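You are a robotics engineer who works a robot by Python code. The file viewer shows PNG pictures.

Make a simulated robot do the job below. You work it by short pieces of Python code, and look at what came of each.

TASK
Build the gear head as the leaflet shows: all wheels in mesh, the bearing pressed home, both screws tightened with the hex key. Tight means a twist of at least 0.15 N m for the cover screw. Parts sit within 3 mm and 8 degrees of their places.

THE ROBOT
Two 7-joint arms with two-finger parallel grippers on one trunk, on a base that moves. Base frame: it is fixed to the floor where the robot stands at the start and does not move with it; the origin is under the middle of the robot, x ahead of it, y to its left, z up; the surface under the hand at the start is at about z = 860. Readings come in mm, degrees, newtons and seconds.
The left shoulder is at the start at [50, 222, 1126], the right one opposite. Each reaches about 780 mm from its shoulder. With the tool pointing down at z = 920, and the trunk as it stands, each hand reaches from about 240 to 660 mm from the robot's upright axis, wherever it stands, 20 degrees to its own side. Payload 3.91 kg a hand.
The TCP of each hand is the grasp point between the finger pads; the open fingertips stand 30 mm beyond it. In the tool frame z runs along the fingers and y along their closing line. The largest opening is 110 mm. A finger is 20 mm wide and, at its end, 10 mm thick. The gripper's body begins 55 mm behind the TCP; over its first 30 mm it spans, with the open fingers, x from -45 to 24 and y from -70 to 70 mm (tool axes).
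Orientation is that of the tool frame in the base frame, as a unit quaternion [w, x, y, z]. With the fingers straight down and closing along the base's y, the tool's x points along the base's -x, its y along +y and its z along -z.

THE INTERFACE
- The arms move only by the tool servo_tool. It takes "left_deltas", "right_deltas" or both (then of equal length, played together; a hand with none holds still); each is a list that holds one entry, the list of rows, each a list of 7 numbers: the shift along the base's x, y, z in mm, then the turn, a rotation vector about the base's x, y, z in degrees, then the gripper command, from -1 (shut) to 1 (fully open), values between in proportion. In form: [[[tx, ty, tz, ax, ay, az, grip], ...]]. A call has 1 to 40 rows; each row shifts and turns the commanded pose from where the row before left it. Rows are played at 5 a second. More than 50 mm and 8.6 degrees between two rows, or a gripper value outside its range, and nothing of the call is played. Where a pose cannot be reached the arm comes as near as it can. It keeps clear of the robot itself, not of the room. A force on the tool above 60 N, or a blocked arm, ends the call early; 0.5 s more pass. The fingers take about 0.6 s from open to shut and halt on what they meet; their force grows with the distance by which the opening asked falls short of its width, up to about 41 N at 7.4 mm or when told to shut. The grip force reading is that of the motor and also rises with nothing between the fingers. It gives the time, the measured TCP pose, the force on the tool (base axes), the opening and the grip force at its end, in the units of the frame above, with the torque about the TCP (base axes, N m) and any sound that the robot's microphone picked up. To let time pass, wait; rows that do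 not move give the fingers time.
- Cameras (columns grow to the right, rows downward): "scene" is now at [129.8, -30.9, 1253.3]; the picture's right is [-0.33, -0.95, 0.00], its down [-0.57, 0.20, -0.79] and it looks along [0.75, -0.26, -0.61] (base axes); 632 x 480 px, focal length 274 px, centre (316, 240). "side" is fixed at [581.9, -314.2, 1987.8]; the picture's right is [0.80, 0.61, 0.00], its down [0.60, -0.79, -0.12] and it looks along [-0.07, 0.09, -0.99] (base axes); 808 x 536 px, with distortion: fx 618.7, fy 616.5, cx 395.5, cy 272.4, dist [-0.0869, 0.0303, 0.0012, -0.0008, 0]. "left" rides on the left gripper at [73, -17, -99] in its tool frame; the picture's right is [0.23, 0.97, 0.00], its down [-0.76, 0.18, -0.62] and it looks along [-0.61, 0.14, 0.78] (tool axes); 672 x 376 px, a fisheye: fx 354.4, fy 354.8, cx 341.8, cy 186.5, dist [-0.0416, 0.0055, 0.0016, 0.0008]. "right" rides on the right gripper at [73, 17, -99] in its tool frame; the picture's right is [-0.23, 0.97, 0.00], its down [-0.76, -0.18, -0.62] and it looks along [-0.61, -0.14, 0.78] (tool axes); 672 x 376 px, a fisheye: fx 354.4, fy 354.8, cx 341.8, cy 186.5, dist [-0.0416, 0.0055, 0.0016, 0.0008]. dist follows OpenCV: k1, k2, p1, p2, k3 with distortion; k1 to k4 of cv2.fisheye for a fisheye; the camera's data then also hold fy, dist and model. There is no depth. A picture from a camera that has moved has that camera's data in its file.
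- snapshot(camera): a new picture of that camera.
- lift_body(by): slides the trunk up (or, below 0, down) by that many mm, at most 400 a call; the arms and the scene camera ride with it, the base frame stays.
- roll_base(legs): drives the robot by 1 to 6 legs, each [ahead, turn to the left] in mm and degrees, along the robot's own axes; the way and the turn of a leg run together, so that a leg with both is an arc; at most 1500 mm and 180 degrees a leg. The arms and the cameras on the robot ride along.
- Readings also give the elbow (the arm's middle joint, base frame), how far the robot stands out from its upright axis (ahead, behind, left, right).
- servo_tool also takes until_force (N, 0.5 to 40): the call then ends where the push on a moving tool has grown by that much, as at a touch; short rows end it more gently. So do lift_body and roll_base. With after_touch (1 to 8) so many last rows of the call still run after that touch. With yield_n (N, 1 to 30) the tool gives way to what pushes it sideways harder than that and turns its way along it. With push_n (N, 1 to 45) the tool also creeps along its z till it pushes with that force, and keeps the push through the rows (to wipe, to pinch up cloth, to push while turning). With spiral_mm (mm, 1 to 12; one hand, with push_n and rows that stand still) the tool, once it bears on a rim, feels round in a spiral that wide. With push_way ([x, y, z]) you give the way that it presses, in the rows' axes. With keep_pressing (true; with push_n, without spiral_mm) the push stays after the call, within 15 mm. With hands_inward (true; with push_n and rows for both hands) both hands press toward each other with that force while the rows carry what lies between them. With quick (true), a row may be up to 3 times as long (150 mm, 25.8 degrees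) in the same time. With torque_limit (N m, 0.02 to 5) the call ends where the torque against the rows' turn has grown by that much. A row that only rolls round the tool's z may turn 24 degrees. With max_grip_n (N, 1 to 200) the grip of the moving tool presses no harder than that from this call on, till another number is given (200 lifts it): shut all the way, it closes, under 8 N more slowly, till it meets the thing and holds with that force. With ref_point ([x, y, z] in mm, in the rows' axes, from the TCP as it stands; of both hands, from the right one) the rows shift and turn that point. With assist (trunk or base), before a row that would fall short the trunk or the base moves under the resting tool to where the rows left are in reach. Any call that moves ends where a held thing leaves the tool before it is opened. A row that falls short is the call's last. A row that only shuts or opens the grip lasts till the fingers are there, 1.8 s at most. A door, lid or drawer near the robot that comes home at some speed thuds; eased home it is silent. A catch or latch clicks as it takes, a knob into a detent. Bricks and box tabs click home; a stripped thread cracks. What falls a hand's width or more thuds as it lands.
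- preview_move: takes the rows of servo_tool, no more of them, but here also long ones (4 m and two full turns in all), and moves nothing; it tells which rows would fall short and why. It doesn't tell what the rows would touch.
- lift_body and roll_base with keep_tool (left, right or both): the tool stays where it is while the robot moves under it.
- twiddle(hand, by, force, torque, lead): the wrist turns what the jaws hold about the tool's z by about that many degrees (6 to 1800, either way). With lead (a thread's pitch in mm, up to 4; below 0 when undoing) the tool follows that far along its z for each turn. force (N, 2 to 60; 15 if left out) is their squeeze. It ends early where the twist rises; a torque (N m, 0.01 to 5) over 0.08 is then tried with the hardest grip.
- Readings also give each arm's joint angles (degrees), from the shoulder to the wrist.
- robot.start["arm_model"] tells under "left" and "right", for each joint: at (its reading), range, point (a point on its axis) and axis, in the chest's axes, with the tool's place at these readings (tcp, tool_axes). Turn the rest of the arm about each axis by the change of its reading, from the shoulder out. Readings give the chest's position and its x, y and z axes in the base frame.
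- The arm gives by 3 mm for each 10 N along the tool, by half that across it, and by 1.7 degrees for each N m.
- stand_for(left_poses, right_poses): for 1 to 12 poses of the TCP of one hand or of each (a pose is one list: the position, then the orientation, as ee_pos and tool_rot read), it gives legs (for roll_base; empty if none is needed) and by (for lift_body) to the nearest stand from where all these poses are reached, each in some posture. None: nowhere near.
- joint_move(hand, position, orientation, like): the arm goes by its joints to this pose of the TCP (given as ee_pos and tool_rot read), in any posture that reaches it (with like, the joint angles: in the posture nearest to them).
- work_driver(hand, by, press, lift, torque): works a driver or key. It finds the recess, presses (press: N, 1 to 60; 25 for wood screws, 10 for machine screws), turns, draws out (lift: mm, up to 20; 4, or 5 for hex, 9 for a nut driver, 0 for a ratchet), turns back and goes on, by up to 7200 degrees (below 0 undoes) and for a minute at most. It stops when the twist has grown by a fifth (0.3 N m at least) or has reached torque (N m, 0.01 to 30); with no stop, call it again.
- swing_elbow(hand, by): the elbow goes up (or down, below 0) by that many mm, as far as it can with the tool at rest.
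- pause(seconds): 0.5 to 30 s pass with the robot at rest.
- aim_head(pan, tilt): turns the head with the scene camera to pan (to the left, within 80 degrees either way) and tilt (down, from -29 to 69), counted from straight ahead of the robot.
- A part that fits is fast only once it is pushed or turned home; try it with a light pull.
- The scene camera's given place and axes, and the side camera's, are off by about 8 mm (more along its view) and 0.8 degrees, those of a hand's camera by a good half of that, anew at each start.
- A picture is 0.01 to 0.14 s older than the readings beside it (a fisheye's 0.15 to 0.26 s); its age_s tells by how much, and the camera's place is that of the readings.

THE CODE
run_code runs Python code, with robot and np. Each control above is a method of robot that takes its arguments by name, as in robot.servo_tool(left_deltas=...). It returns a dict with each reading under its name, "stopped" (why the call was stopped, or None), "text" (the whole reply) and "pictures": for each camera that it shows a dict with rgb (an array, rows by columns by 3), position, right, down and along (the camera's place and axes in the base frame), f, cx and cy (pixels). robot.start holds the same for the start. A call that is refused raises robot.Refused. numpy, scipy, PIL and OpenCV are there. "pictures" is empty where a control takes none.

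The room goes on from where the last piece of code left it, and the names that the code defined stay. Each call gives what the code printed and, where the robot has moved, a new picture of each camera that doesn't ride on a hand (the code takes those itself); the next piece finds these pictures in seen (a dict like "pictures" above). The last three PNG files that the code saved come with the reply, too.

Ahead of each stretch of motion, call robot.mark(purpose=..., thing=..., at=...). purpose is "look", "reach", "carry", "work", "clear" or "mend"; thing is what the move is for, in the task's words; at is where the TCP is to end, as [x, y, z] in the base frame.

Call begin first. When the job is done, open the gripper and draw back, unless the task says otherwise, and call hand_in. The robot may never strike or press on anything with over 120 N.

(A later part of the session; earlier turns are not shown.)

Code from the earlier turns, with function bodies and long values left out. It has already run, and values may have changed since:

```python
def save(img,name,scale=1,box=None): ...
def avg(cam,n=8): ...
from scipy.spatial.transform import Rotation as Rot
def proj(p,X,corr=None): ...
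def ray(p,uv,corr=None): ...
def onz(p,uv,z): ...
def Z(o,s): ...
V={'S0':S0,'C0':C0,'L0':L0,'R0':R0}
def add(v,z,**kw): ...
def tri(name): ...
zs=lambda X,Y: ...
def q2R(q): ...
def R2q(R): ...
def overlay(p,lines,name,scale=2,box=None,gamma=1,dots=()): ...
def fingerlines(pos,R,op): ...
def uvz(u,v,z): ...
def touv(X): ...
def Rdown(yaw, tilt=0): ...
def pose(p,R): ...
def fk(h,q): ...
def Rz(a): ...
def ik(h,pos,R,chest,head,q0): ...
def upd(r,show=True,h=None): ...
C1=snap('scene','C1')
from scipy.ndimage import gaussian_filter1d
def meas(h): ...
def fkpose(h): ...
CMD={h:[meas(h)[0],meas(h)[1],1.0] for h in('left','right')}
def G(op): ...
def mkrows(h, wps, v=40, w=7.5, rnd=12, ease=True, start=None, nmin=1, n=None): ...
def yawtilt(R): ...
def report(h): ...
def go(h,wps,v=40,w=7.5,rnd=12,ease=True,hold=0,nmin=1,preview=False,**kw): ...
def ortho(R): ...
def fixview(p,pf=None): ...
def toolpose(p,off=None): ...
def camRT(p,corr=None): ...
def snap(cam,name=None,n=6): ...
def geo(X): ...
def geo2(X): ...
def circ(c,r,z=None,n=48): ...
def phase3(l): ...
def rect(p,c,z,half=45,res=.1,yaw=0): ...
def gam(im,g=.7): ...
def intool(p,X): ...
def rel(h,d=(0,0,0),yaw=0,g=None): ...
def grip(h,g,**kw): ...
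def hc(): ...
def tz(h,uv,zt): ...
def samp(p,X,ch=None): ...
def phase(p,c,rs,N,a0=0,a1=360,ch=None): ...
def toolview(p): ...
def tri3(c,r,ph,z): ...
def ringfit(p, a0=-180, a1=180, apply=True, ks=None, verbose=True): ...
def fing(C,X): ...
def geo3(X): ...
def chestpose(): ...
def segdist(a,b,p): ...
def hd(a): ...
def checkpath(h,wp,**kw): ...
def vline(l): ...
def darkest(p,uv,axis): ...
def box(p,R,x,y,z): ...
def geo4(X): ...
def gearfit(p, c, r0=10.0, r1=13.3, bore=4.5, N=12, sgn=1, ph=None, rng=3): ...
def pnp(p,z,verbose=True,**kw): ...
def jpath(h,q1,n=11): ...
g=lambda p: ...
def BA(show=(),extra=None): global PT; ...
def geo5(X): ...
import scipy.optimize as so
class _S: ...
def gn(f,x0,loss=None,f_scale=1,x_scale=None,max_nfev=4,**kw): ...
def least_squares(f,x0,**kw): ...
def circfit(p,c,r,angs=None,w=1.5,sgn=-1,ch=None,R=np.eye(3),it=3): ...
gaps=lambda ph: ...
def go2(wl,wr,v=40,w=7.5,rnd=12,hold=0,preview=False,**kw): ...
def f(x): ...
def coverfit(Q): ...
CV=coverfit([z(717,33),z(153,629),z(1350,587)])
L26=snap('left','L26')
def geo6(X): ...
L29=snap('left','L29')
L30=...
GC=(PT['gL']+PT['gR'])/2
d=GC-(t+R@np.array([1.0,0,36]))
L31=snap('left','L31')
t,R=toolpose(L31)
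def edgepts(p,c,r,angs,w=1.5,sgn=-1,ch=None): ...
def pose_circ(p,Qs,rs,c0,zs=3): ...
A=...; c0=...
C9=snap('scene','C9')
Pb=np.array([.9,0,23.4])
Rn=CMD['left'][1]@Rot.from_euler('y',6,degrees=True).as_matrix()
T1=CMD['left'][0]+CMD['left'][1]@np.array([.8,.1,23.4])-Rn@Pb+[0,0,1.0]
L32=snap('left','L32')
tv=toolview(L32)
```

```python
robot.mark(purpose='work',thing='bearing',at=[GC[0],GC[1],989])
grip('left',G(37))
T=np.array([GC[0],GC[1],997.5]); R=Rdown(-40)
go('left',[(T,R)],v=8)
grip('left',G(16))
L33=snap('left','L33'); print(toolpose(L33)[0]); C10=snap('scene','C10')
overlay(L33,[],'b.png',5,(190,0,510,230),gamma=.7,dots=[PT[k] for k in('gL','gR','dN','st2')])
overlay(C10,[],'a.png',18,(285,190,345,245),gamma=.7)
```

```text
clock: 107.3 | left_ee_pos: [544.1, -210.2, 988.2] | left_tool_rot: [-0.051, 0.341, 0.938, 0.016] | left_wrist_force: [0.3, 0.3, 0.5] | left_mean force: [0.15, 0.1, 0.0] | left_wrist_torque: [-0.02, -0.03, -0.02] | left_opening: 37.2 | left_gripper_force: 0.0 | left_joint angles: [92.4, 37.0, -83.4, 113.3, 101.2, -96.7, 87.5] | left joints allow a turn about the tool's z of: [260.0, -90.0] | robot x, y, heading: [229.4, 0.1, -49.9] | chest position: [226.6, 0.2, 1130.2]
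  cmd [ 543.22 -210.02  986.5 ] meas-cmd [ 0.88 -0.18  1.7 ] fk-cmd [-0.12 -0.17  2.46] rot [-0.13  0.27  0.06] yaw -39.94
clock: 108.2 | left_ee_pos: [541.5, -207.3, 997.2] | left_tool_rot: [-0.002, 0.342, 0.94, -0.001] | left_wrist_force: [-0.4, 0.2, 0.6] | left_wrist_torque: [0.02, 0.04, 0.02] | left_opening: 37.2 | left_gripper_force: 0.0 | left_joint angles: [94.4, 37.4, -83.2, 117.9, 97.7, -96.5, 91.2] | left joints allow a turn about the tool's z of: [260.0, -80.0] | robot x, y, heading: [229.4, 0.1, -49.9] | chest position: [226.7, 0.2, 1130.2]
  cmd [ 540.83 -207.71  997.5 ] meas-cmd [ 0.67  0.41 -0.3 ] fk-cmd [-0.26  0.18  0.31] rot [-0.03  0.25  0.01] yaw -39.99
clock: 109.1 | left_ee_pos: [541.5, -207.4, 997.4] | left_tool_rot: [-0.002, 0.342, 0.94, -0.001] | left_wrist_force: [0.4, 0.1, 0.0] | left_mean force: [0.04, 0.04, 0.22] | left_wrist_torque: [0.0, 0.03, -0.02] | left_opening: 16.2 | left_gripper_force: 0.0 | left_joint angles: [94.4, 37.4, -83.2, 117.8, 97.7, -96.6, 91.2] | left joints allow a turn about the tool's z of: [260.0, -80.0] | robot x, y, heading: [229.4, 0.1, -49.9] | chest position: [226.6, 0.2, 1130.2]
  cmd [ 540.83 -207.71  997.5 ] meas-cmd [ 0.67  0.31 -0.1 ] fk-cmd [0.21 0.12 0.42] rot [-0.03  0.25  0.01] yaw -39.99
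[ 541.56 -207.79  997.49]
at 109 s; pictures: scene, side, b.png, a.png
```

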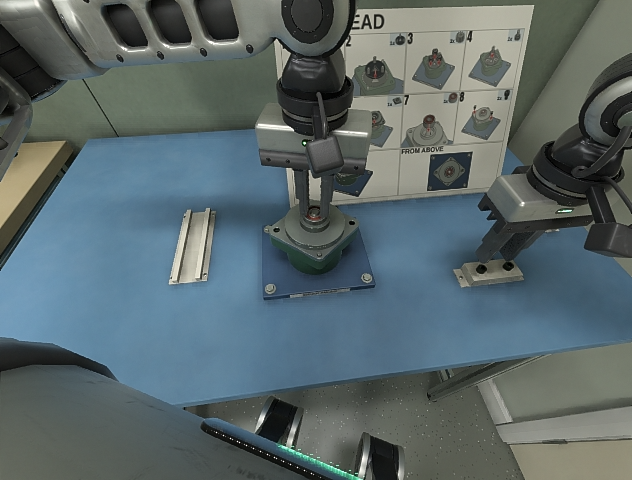

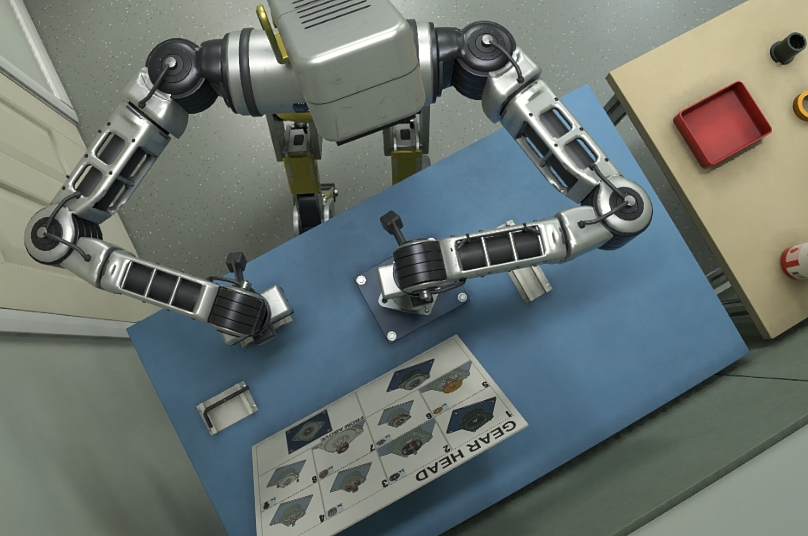

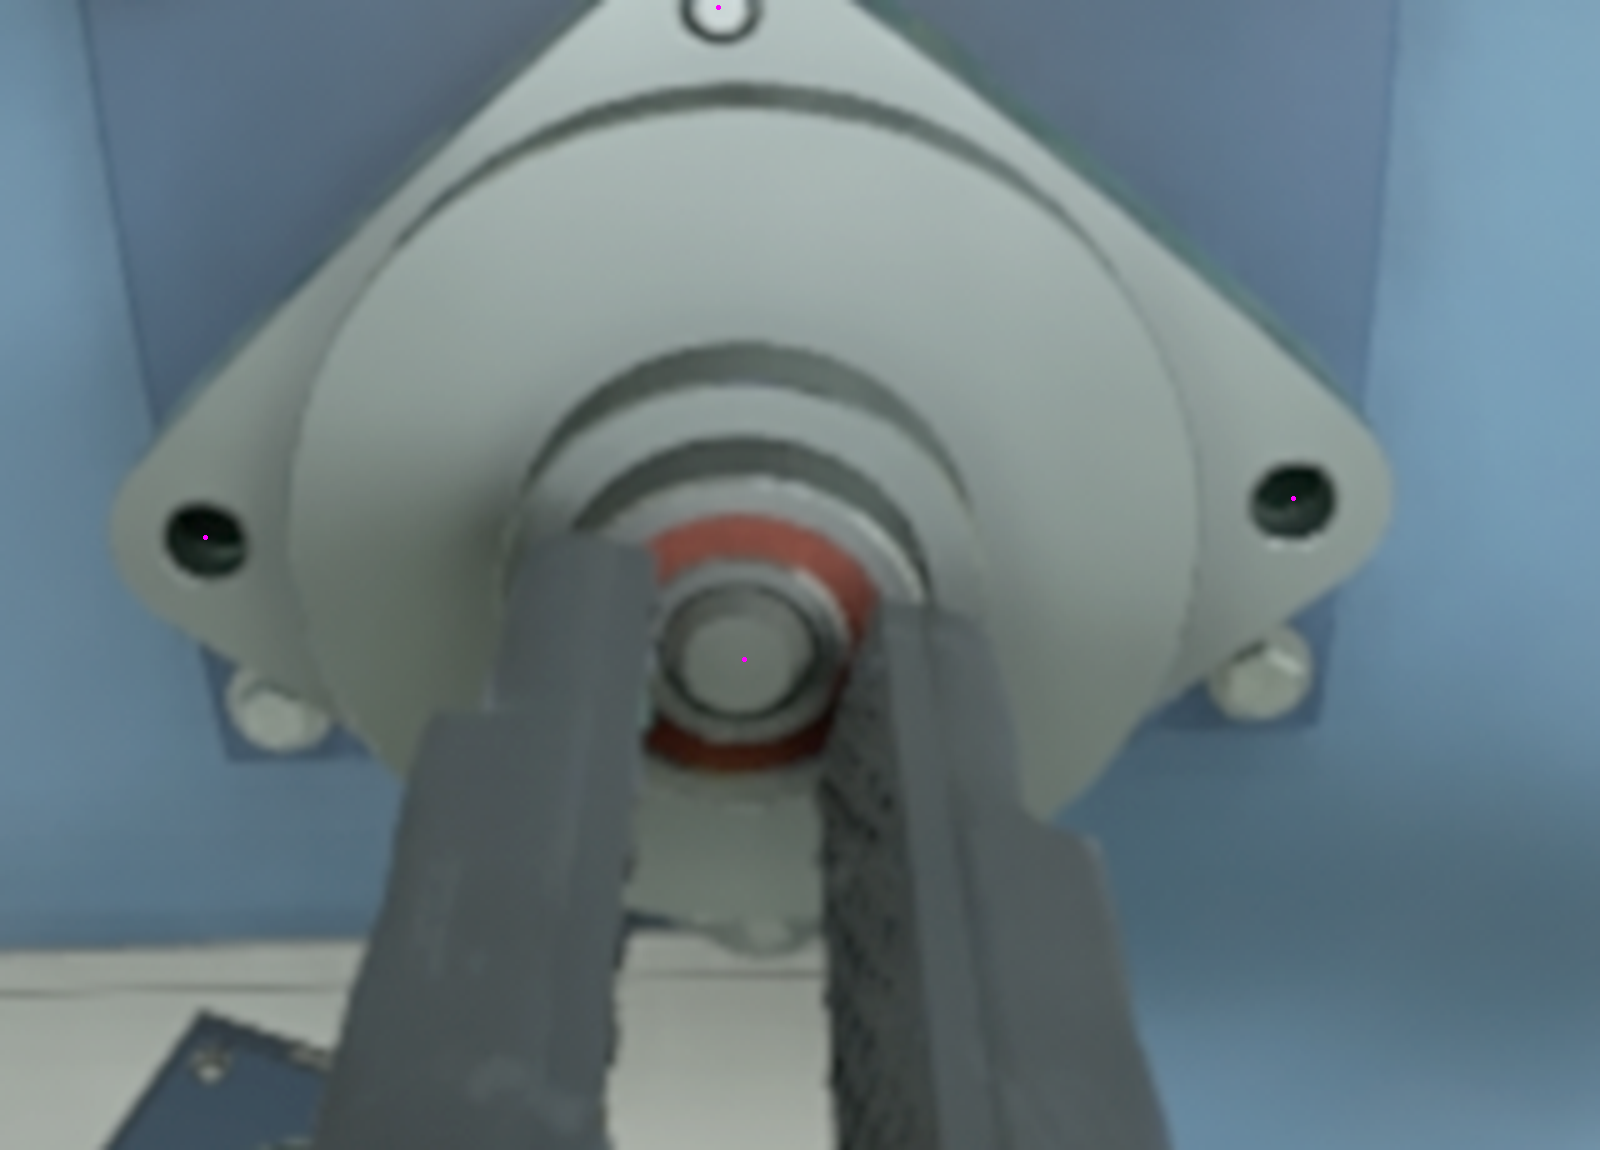

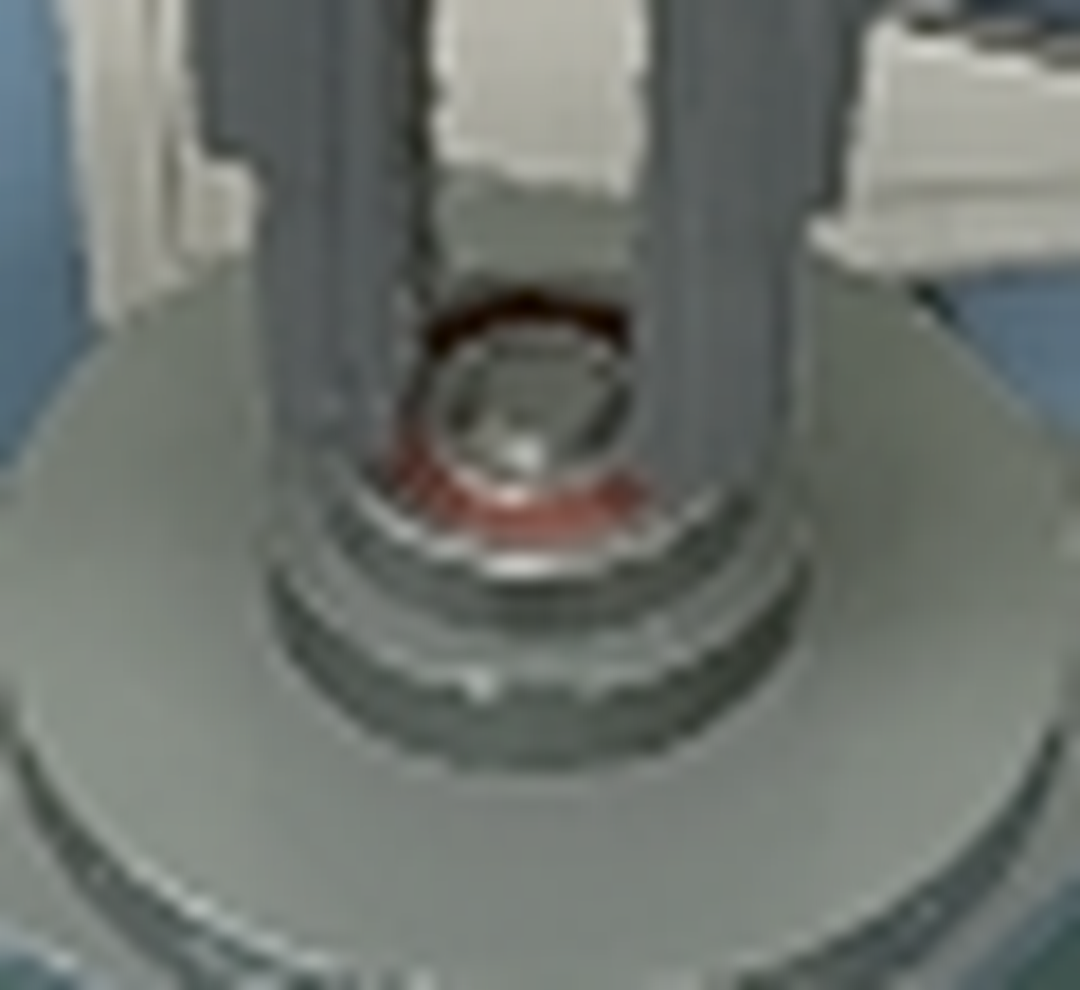

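```python
go('left',[rel('left',(-.4,.1,-1.5)),rel('left',(-.4,.1,-24))],v=1.5,rnd=0,ease=False,until_force=40)
L34=snap('left','L34'); print(toolpose(L34)[0]); C10=snap('scene','C10')
overlay(L34,[],'b.png',5,(190,0,510,230),gamma=.7,dots=[PT[k] for k in('gL','gR','dN','st2')])
overlay(C10,[],'a.png',18,(285,190,345,245),gamma=.7)
```

```text
clock: 112.7 | left_ee_pos: [542.6, -209.1, 993.7] | left_tool_rot: [0.0, 0.341, 0.94, -0.001] | left_wrist_force: [-0.5, -0.8, 4.6] | left_wrist_torque: [0.03, -0.05, -0.01] | left_opening: 16.2 | left_gripper_force: 0.1 | left_joint angles: [93.8, 37.2, -83.2, 117.7, 96.9, -96.6, 91.1] | left joints allow a turn about the tool's z of: [260.0, -80.0] | robot x, y, heading: [229.4, 0.1, -50.0] | chest position: [226.5, 0.3, 1129.7] | heard: snap | stopped in row 16 (left hand): the force on the tool changed by as much as was asked; the commanded pose now lies on the row's line, as far along as the tool got
  cmd [ 540.43 -207.61  973.5 ] meas-cmd [ 2.17 -1.49 20.2 ] fk-cmd [ 0.88 -1.32 20.75] rot [-0.11  0.04  0.12] yaw -39.88
STOPPED stopped in row 16 (left hand): the force on the tool changed by as much as was asked; the commanded pose now lies on the row's line, as far along as the tool got
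[ 541.72 -209.31  993.96]
at 113 s; pictures: scene, side, b.png, a.png
```

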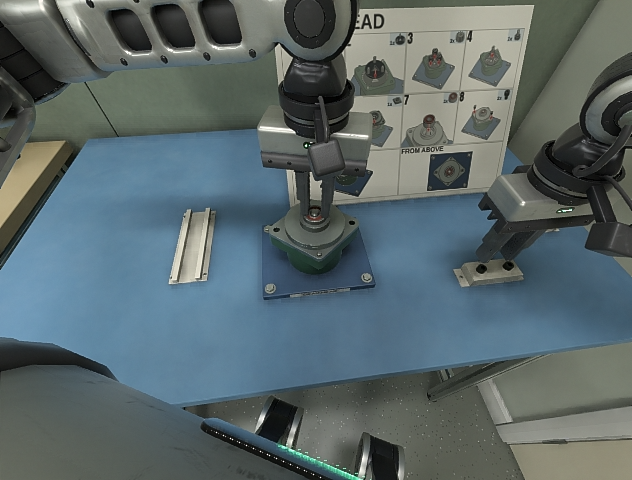

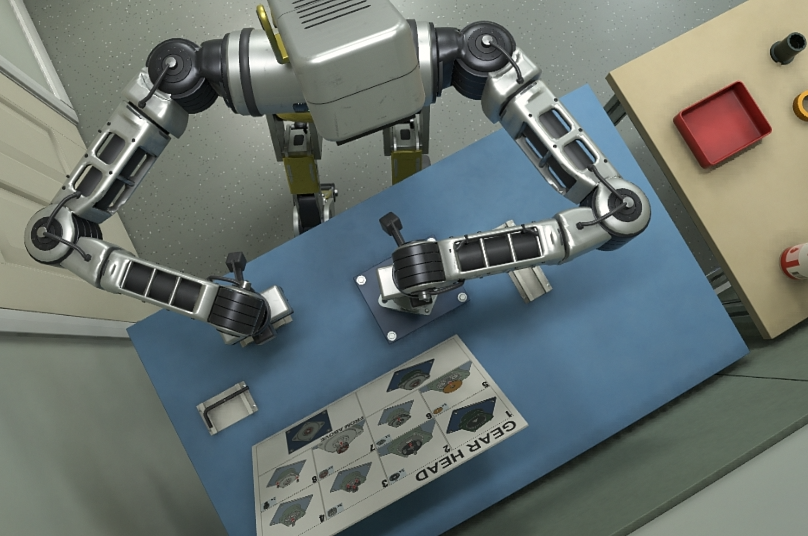

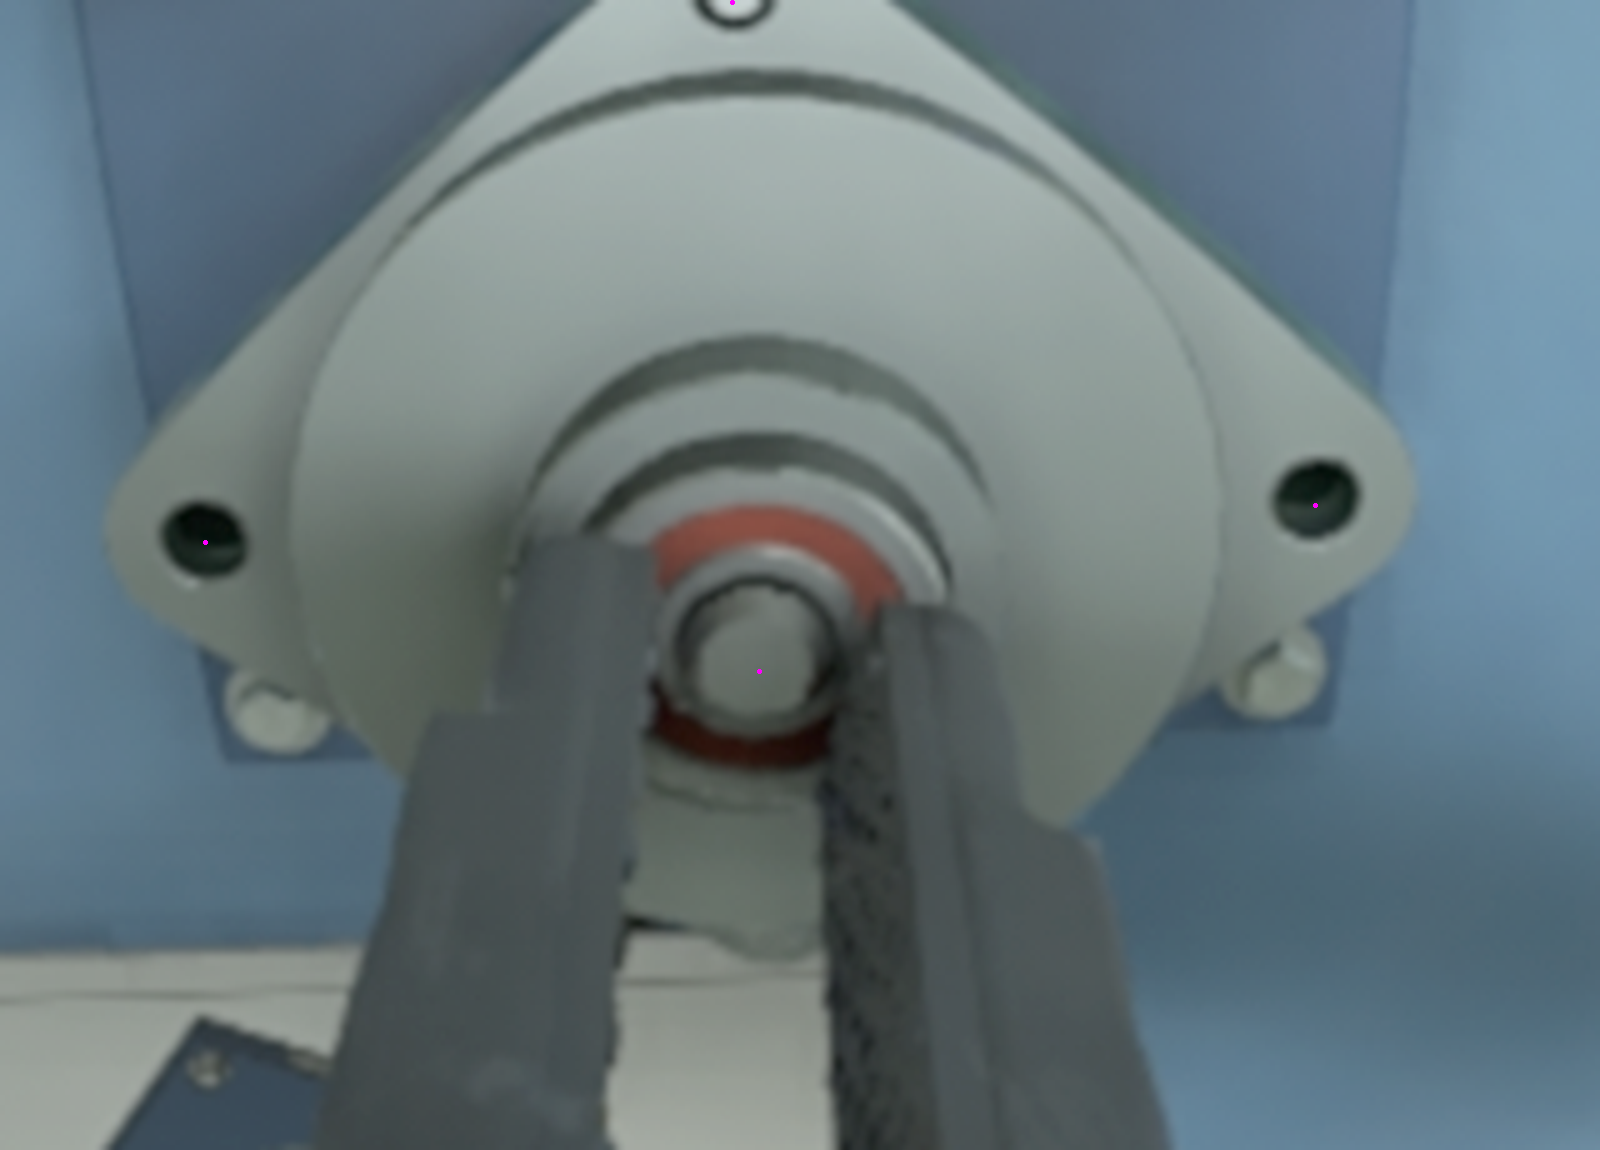

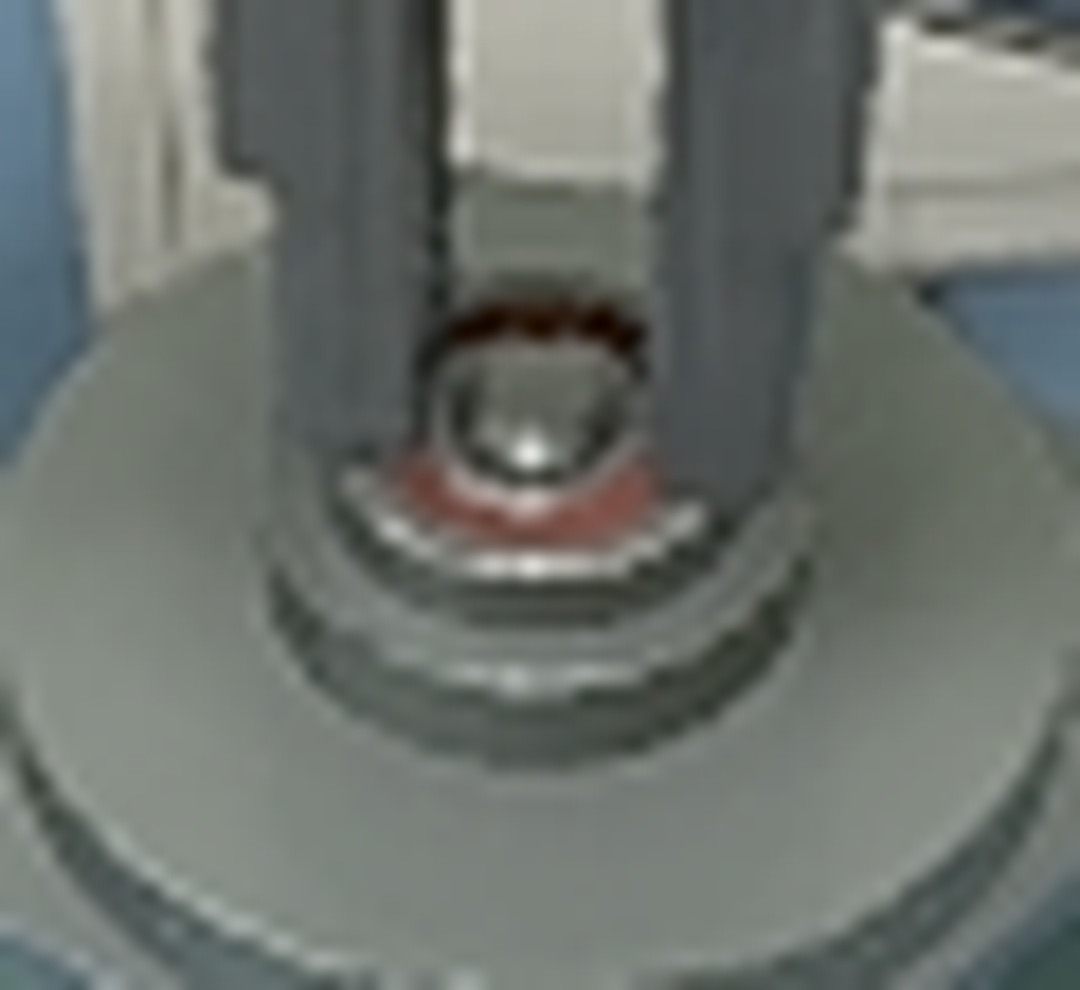

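```python
def rz_from(p,c,uvs,z0):
    def f(x):
        X=onz(p,np.array(uvs),x[1]); return np.hypot(X[:,0]-c[0],X[:,1]-c[1])-x[0]
    s=so.least_squares(f,[16,z0]); return s.x.round(2),np.abs(s.fun).max().round(2)
tv=toolview(L26); cc=CV[:3]
overlay(tv,[],'a.png',10,(280,75,400,195),gamma=.7)
tv=toolview(L29)
overlay(tv,[circ((1.1,0),16,21.7),circ((1.1,0),16,37.6)],'b.png',10,(280,75,400,195),gamma=.9)
overlay(C1,[],'c.png',16,(315,145,380,200),gamma=.8)
```

```text
at 113 s; pictures: a.png, b.png, c.png
```

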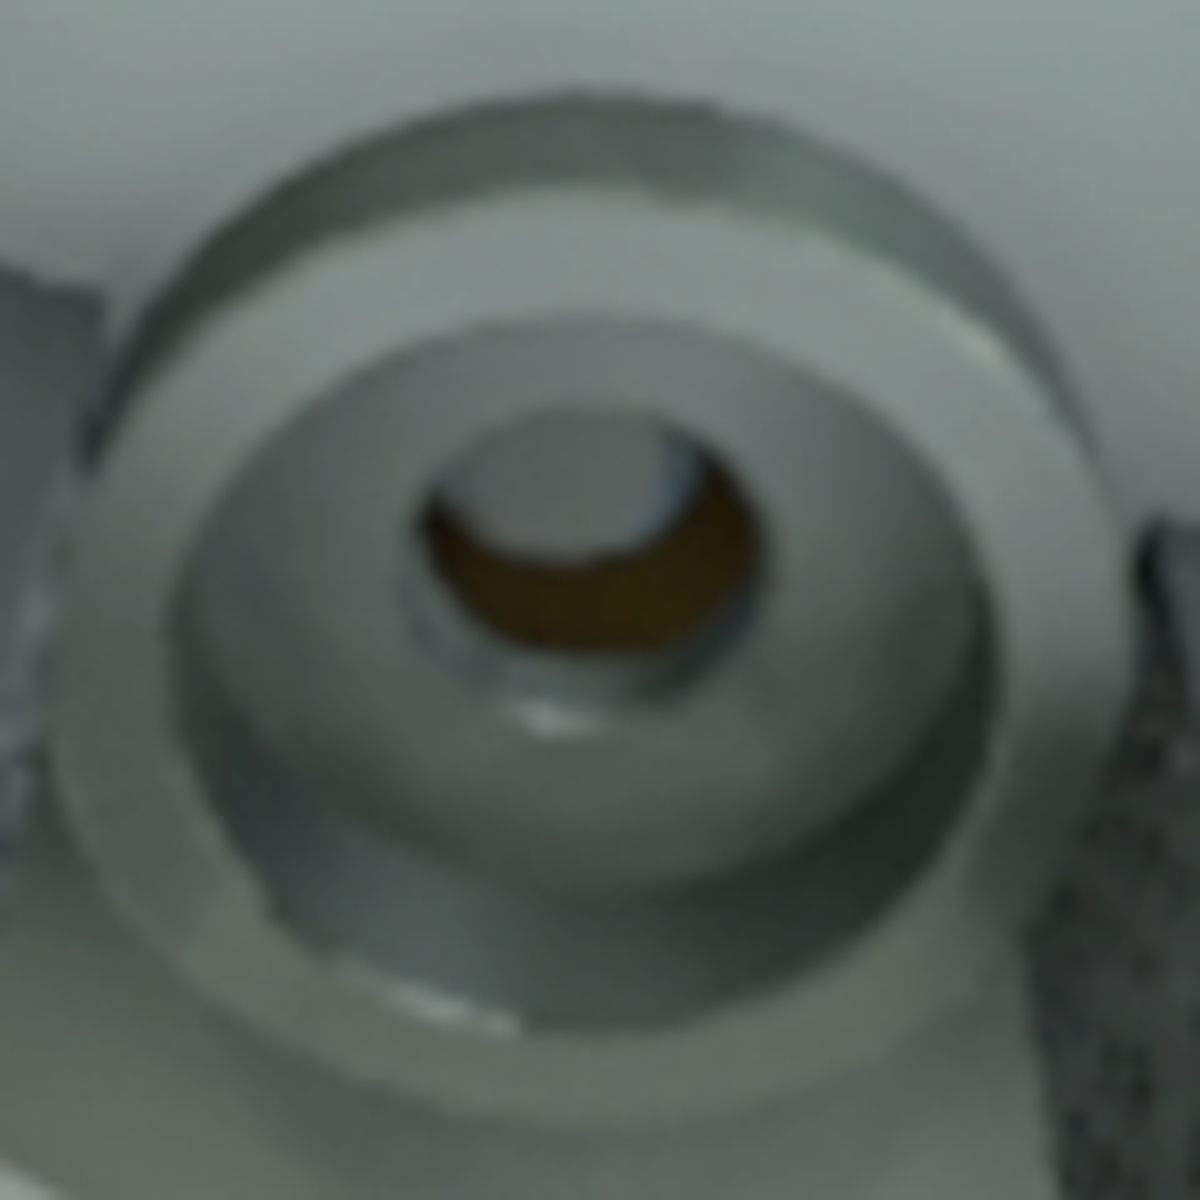

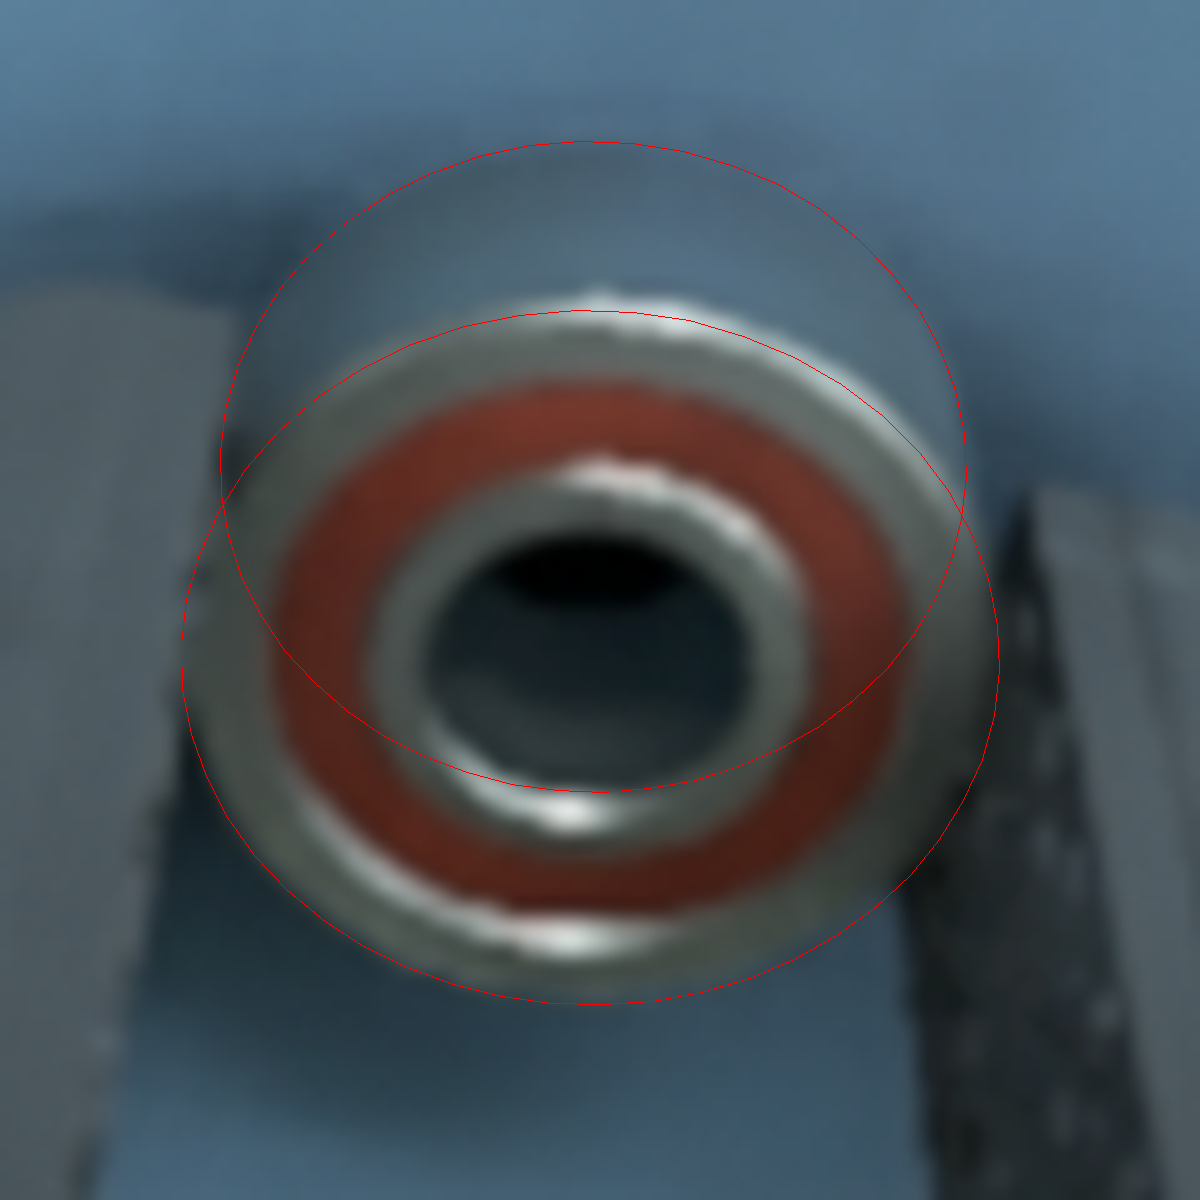

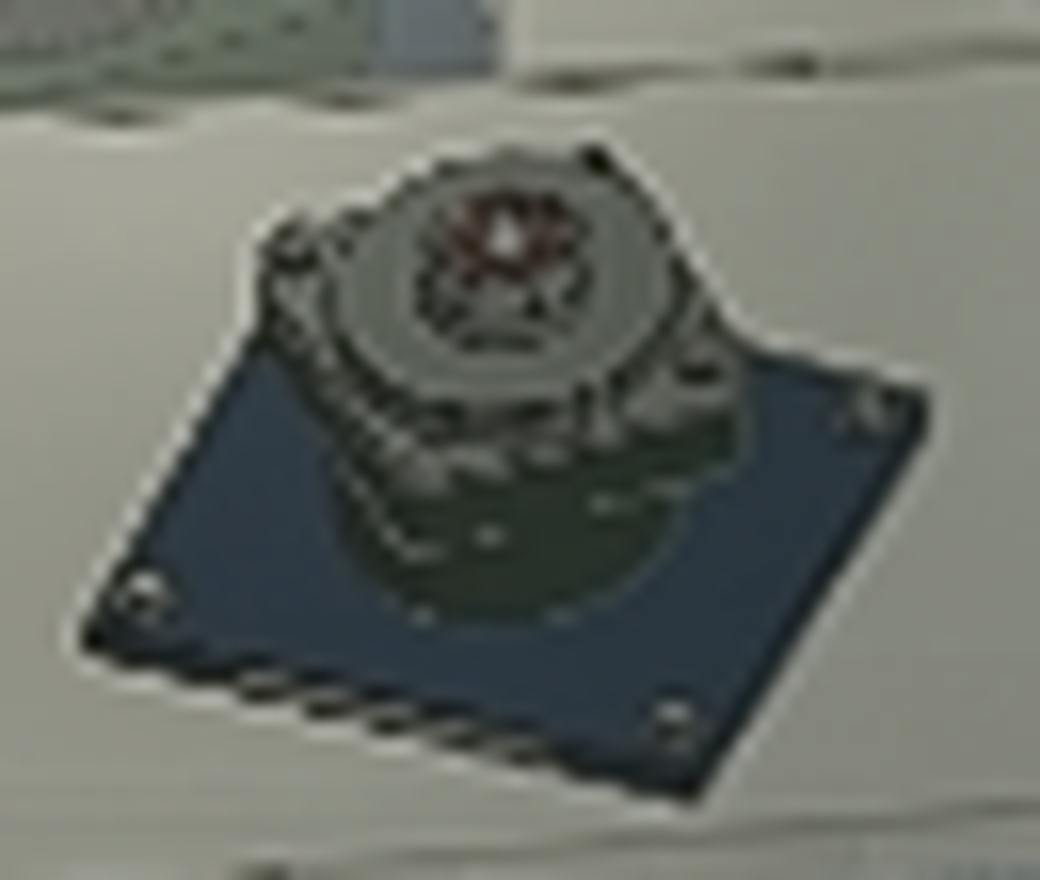

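```python
z=Z((280,75),10); tv=toolview(L26); H=lambda zt:PT['gL'][2]+CV[2]-zt
for n,l in(('bore top',[(590,312),(170,660),(1003,660),(590,1036)]),('boss top',[(590,186),(590,1128),(1135,620)]),('floor hole',[(590,405),(405,570),(774,565),(590,722)]),('floor edge',[(600,892),(200,620),(975,610),(860,795),(350,800)])):
    x,e=rz_from(tv,cc,[z(*a) for a in l],25); print(n,x,e,H(x[1]))
for r in(16,16.4):
    print('floor by far edge',r,H(so.brentq(lambda zt:np.hypot(*(onz(tv,z(600,892),zt)-cc)[:2])-r,20,45)))
print('dome by boss foot',H(so.brentq(lambda zt:np.hypot(*(onz(tv,z(590,90),zt)-cc)[:2])-21.3,20,45)))
z=Z((190,0),5)
pnp(L33,z,gL=(1294,500,.3),gR=(207,541,.3),dN=(721,12,.6)); pnp(L34,z,gL=(1316,497,.3),gR=(205,540,.3),dN=(735,-3,.8))
for p in(L33,L34):
    for zz in(962,964):
        print(circfit(p,[GC[0],GC[1],zz],12.6,list(range(105,185,4))+list(range(-50,0,4)),ch=[1,-1,0],w=2.5))
print(GC)
```

```text
bore top [16.42 20.6 ] 0.24 957.1697868868371
boss top [21.57 20.74] 0.14 957.0297868868371
floor hole [ 7.59 30.64] 0.02 947.1297868868371
floor edge [16.28 30.98] 0.6 946.7897868868371
floor by far edge 16 947.705872243237
floor by far edge 16.4 947.14234264585
dome by boss foot 947.013549009186
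off [-0.34  0.01  0.04  0.01 -0.   -0.06] res [ 0.1   0.71  0.12 -0.62 -0.52 -0.29] tool [ 541.22 -207.78  997.53]
off [ 0.49 -0.26  0.09  0.02 -0.01 -0.12] res [ 0.08  1.33  0.2  -1.16 -0.88 -0.21] tool [ 542.21 -209.58  994.05]
(array([ 541.9 , -208.44,  962.  ]), 12.741, 0.05)
(array([ 540.89, -207.91,  964.  ]), 12.546, 0.04)
(array([ 541.32, -207.76,  962.  ]), 12.661, 0.04)
(array([ 540.31, -207.25,  964.  ]), 12.455, 0.03)
[ 540.83 -207.71  935.56]
at 113 s; pictures: none, as the robot has not moved
```

```python
print(list(V.keys()))
pr=snap('right','R20',8); ps=snap('side','S20',8); pc=snap('scene','C20',8)
overlay(pr,[],'a.png',2,gamma=.7); overlay(ps,[],'b.png',1.6,gamma=.8); overlay(pc,[],'c.png',2,gamma=.8)
```

```text
['S0', 'C0', 'L0', 'R0', 'C1', 'L1', 'R1', 'L2', 'L3', 'L4', 'L5', 'L6', 'L7', 'L8', 'C2', 'L9', 'L10', 'L11', 'L12', 'S1', 'L13', 'S2', 'L14', 'S3', 'C3', 'L15', 'R2', 'R3', 'R4', 'C4', 'R5', 'R6', 'R7', 'S4', 'R8', 'R9', 'L16', 'R10', 'S5', 'C5', 'L17', 'L18', 'L19', 'L20', 'C6', 'S6', 'L21', 'L22', 'L23', 'L24', 'C7', 'L25', 'L26', 'L27', 'L28', 'C8', 'S8', 'L29', 'L30', 'L31', 'C9', 'L32', 'L33', 'C10', 'L34']
at 113 s; pictures: a.png, b.png, c.png
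```

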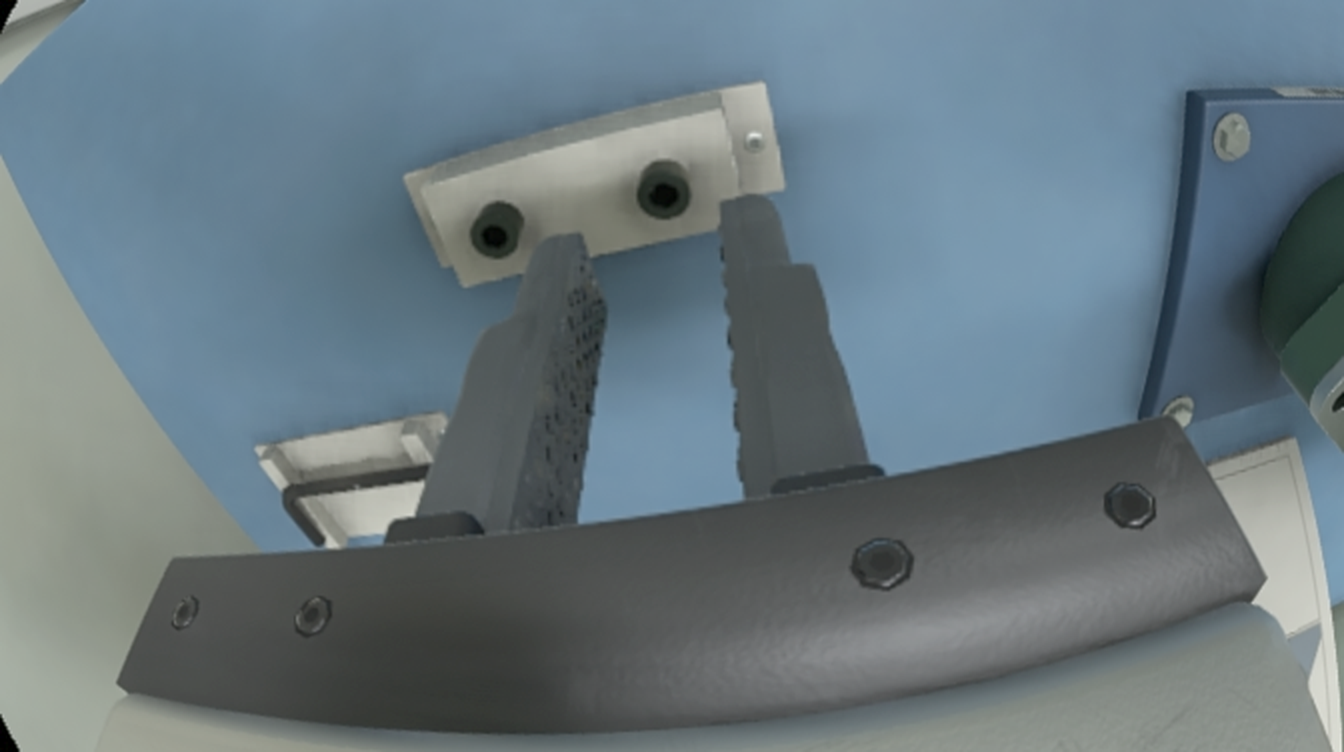

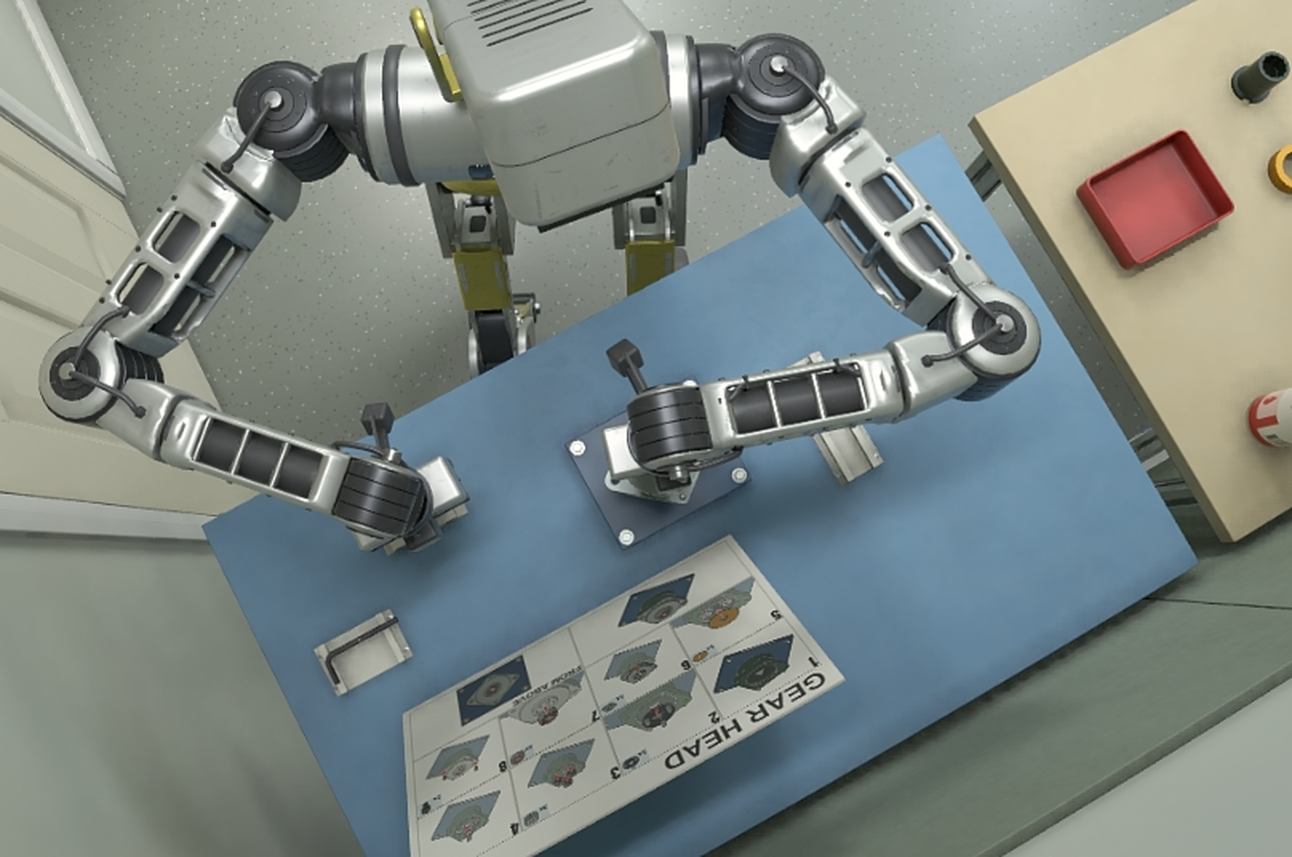

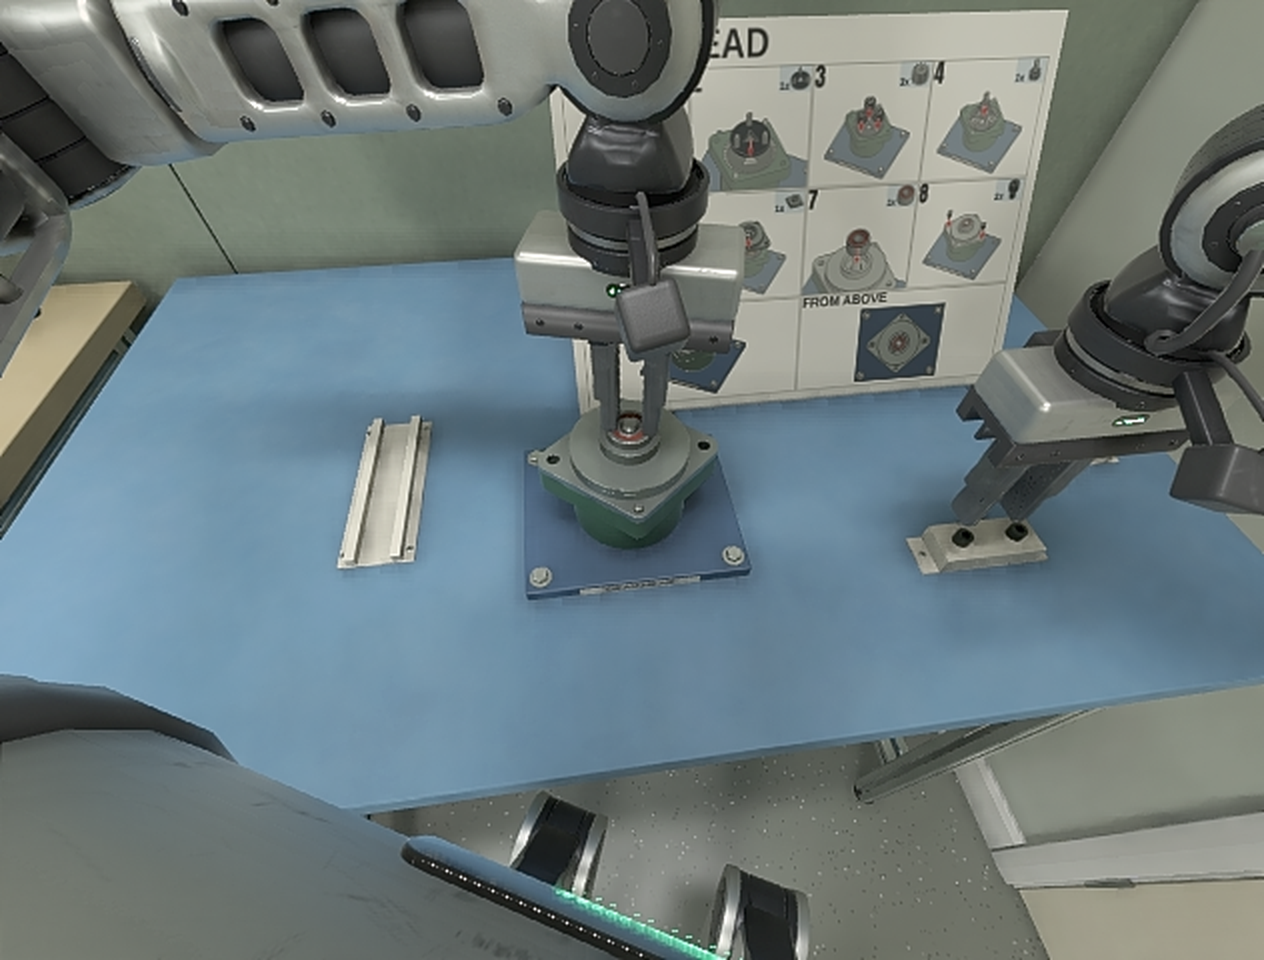

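```python
L=[]
for k in ('s1','s2'):
    L+=[circ(PT[k],6.5),circ(PT[k]-[0,0,8],6.5)]
overlay(pr,L,'a.png',6,box=(200,20,410,160),gamma=.5,dots=[PT['s1'],PT['s2'],PT['q1']])
overlay(pr,[],'b.png',6,box=(200,20,410,160),gamma=.5)
overlay(pc,L,'c.png',14,box=(445,245,535,300),gamma=.6,dots=[PT['q1']])
```

```text
at 113 s; pictures: a.png, b.png, c.png
```

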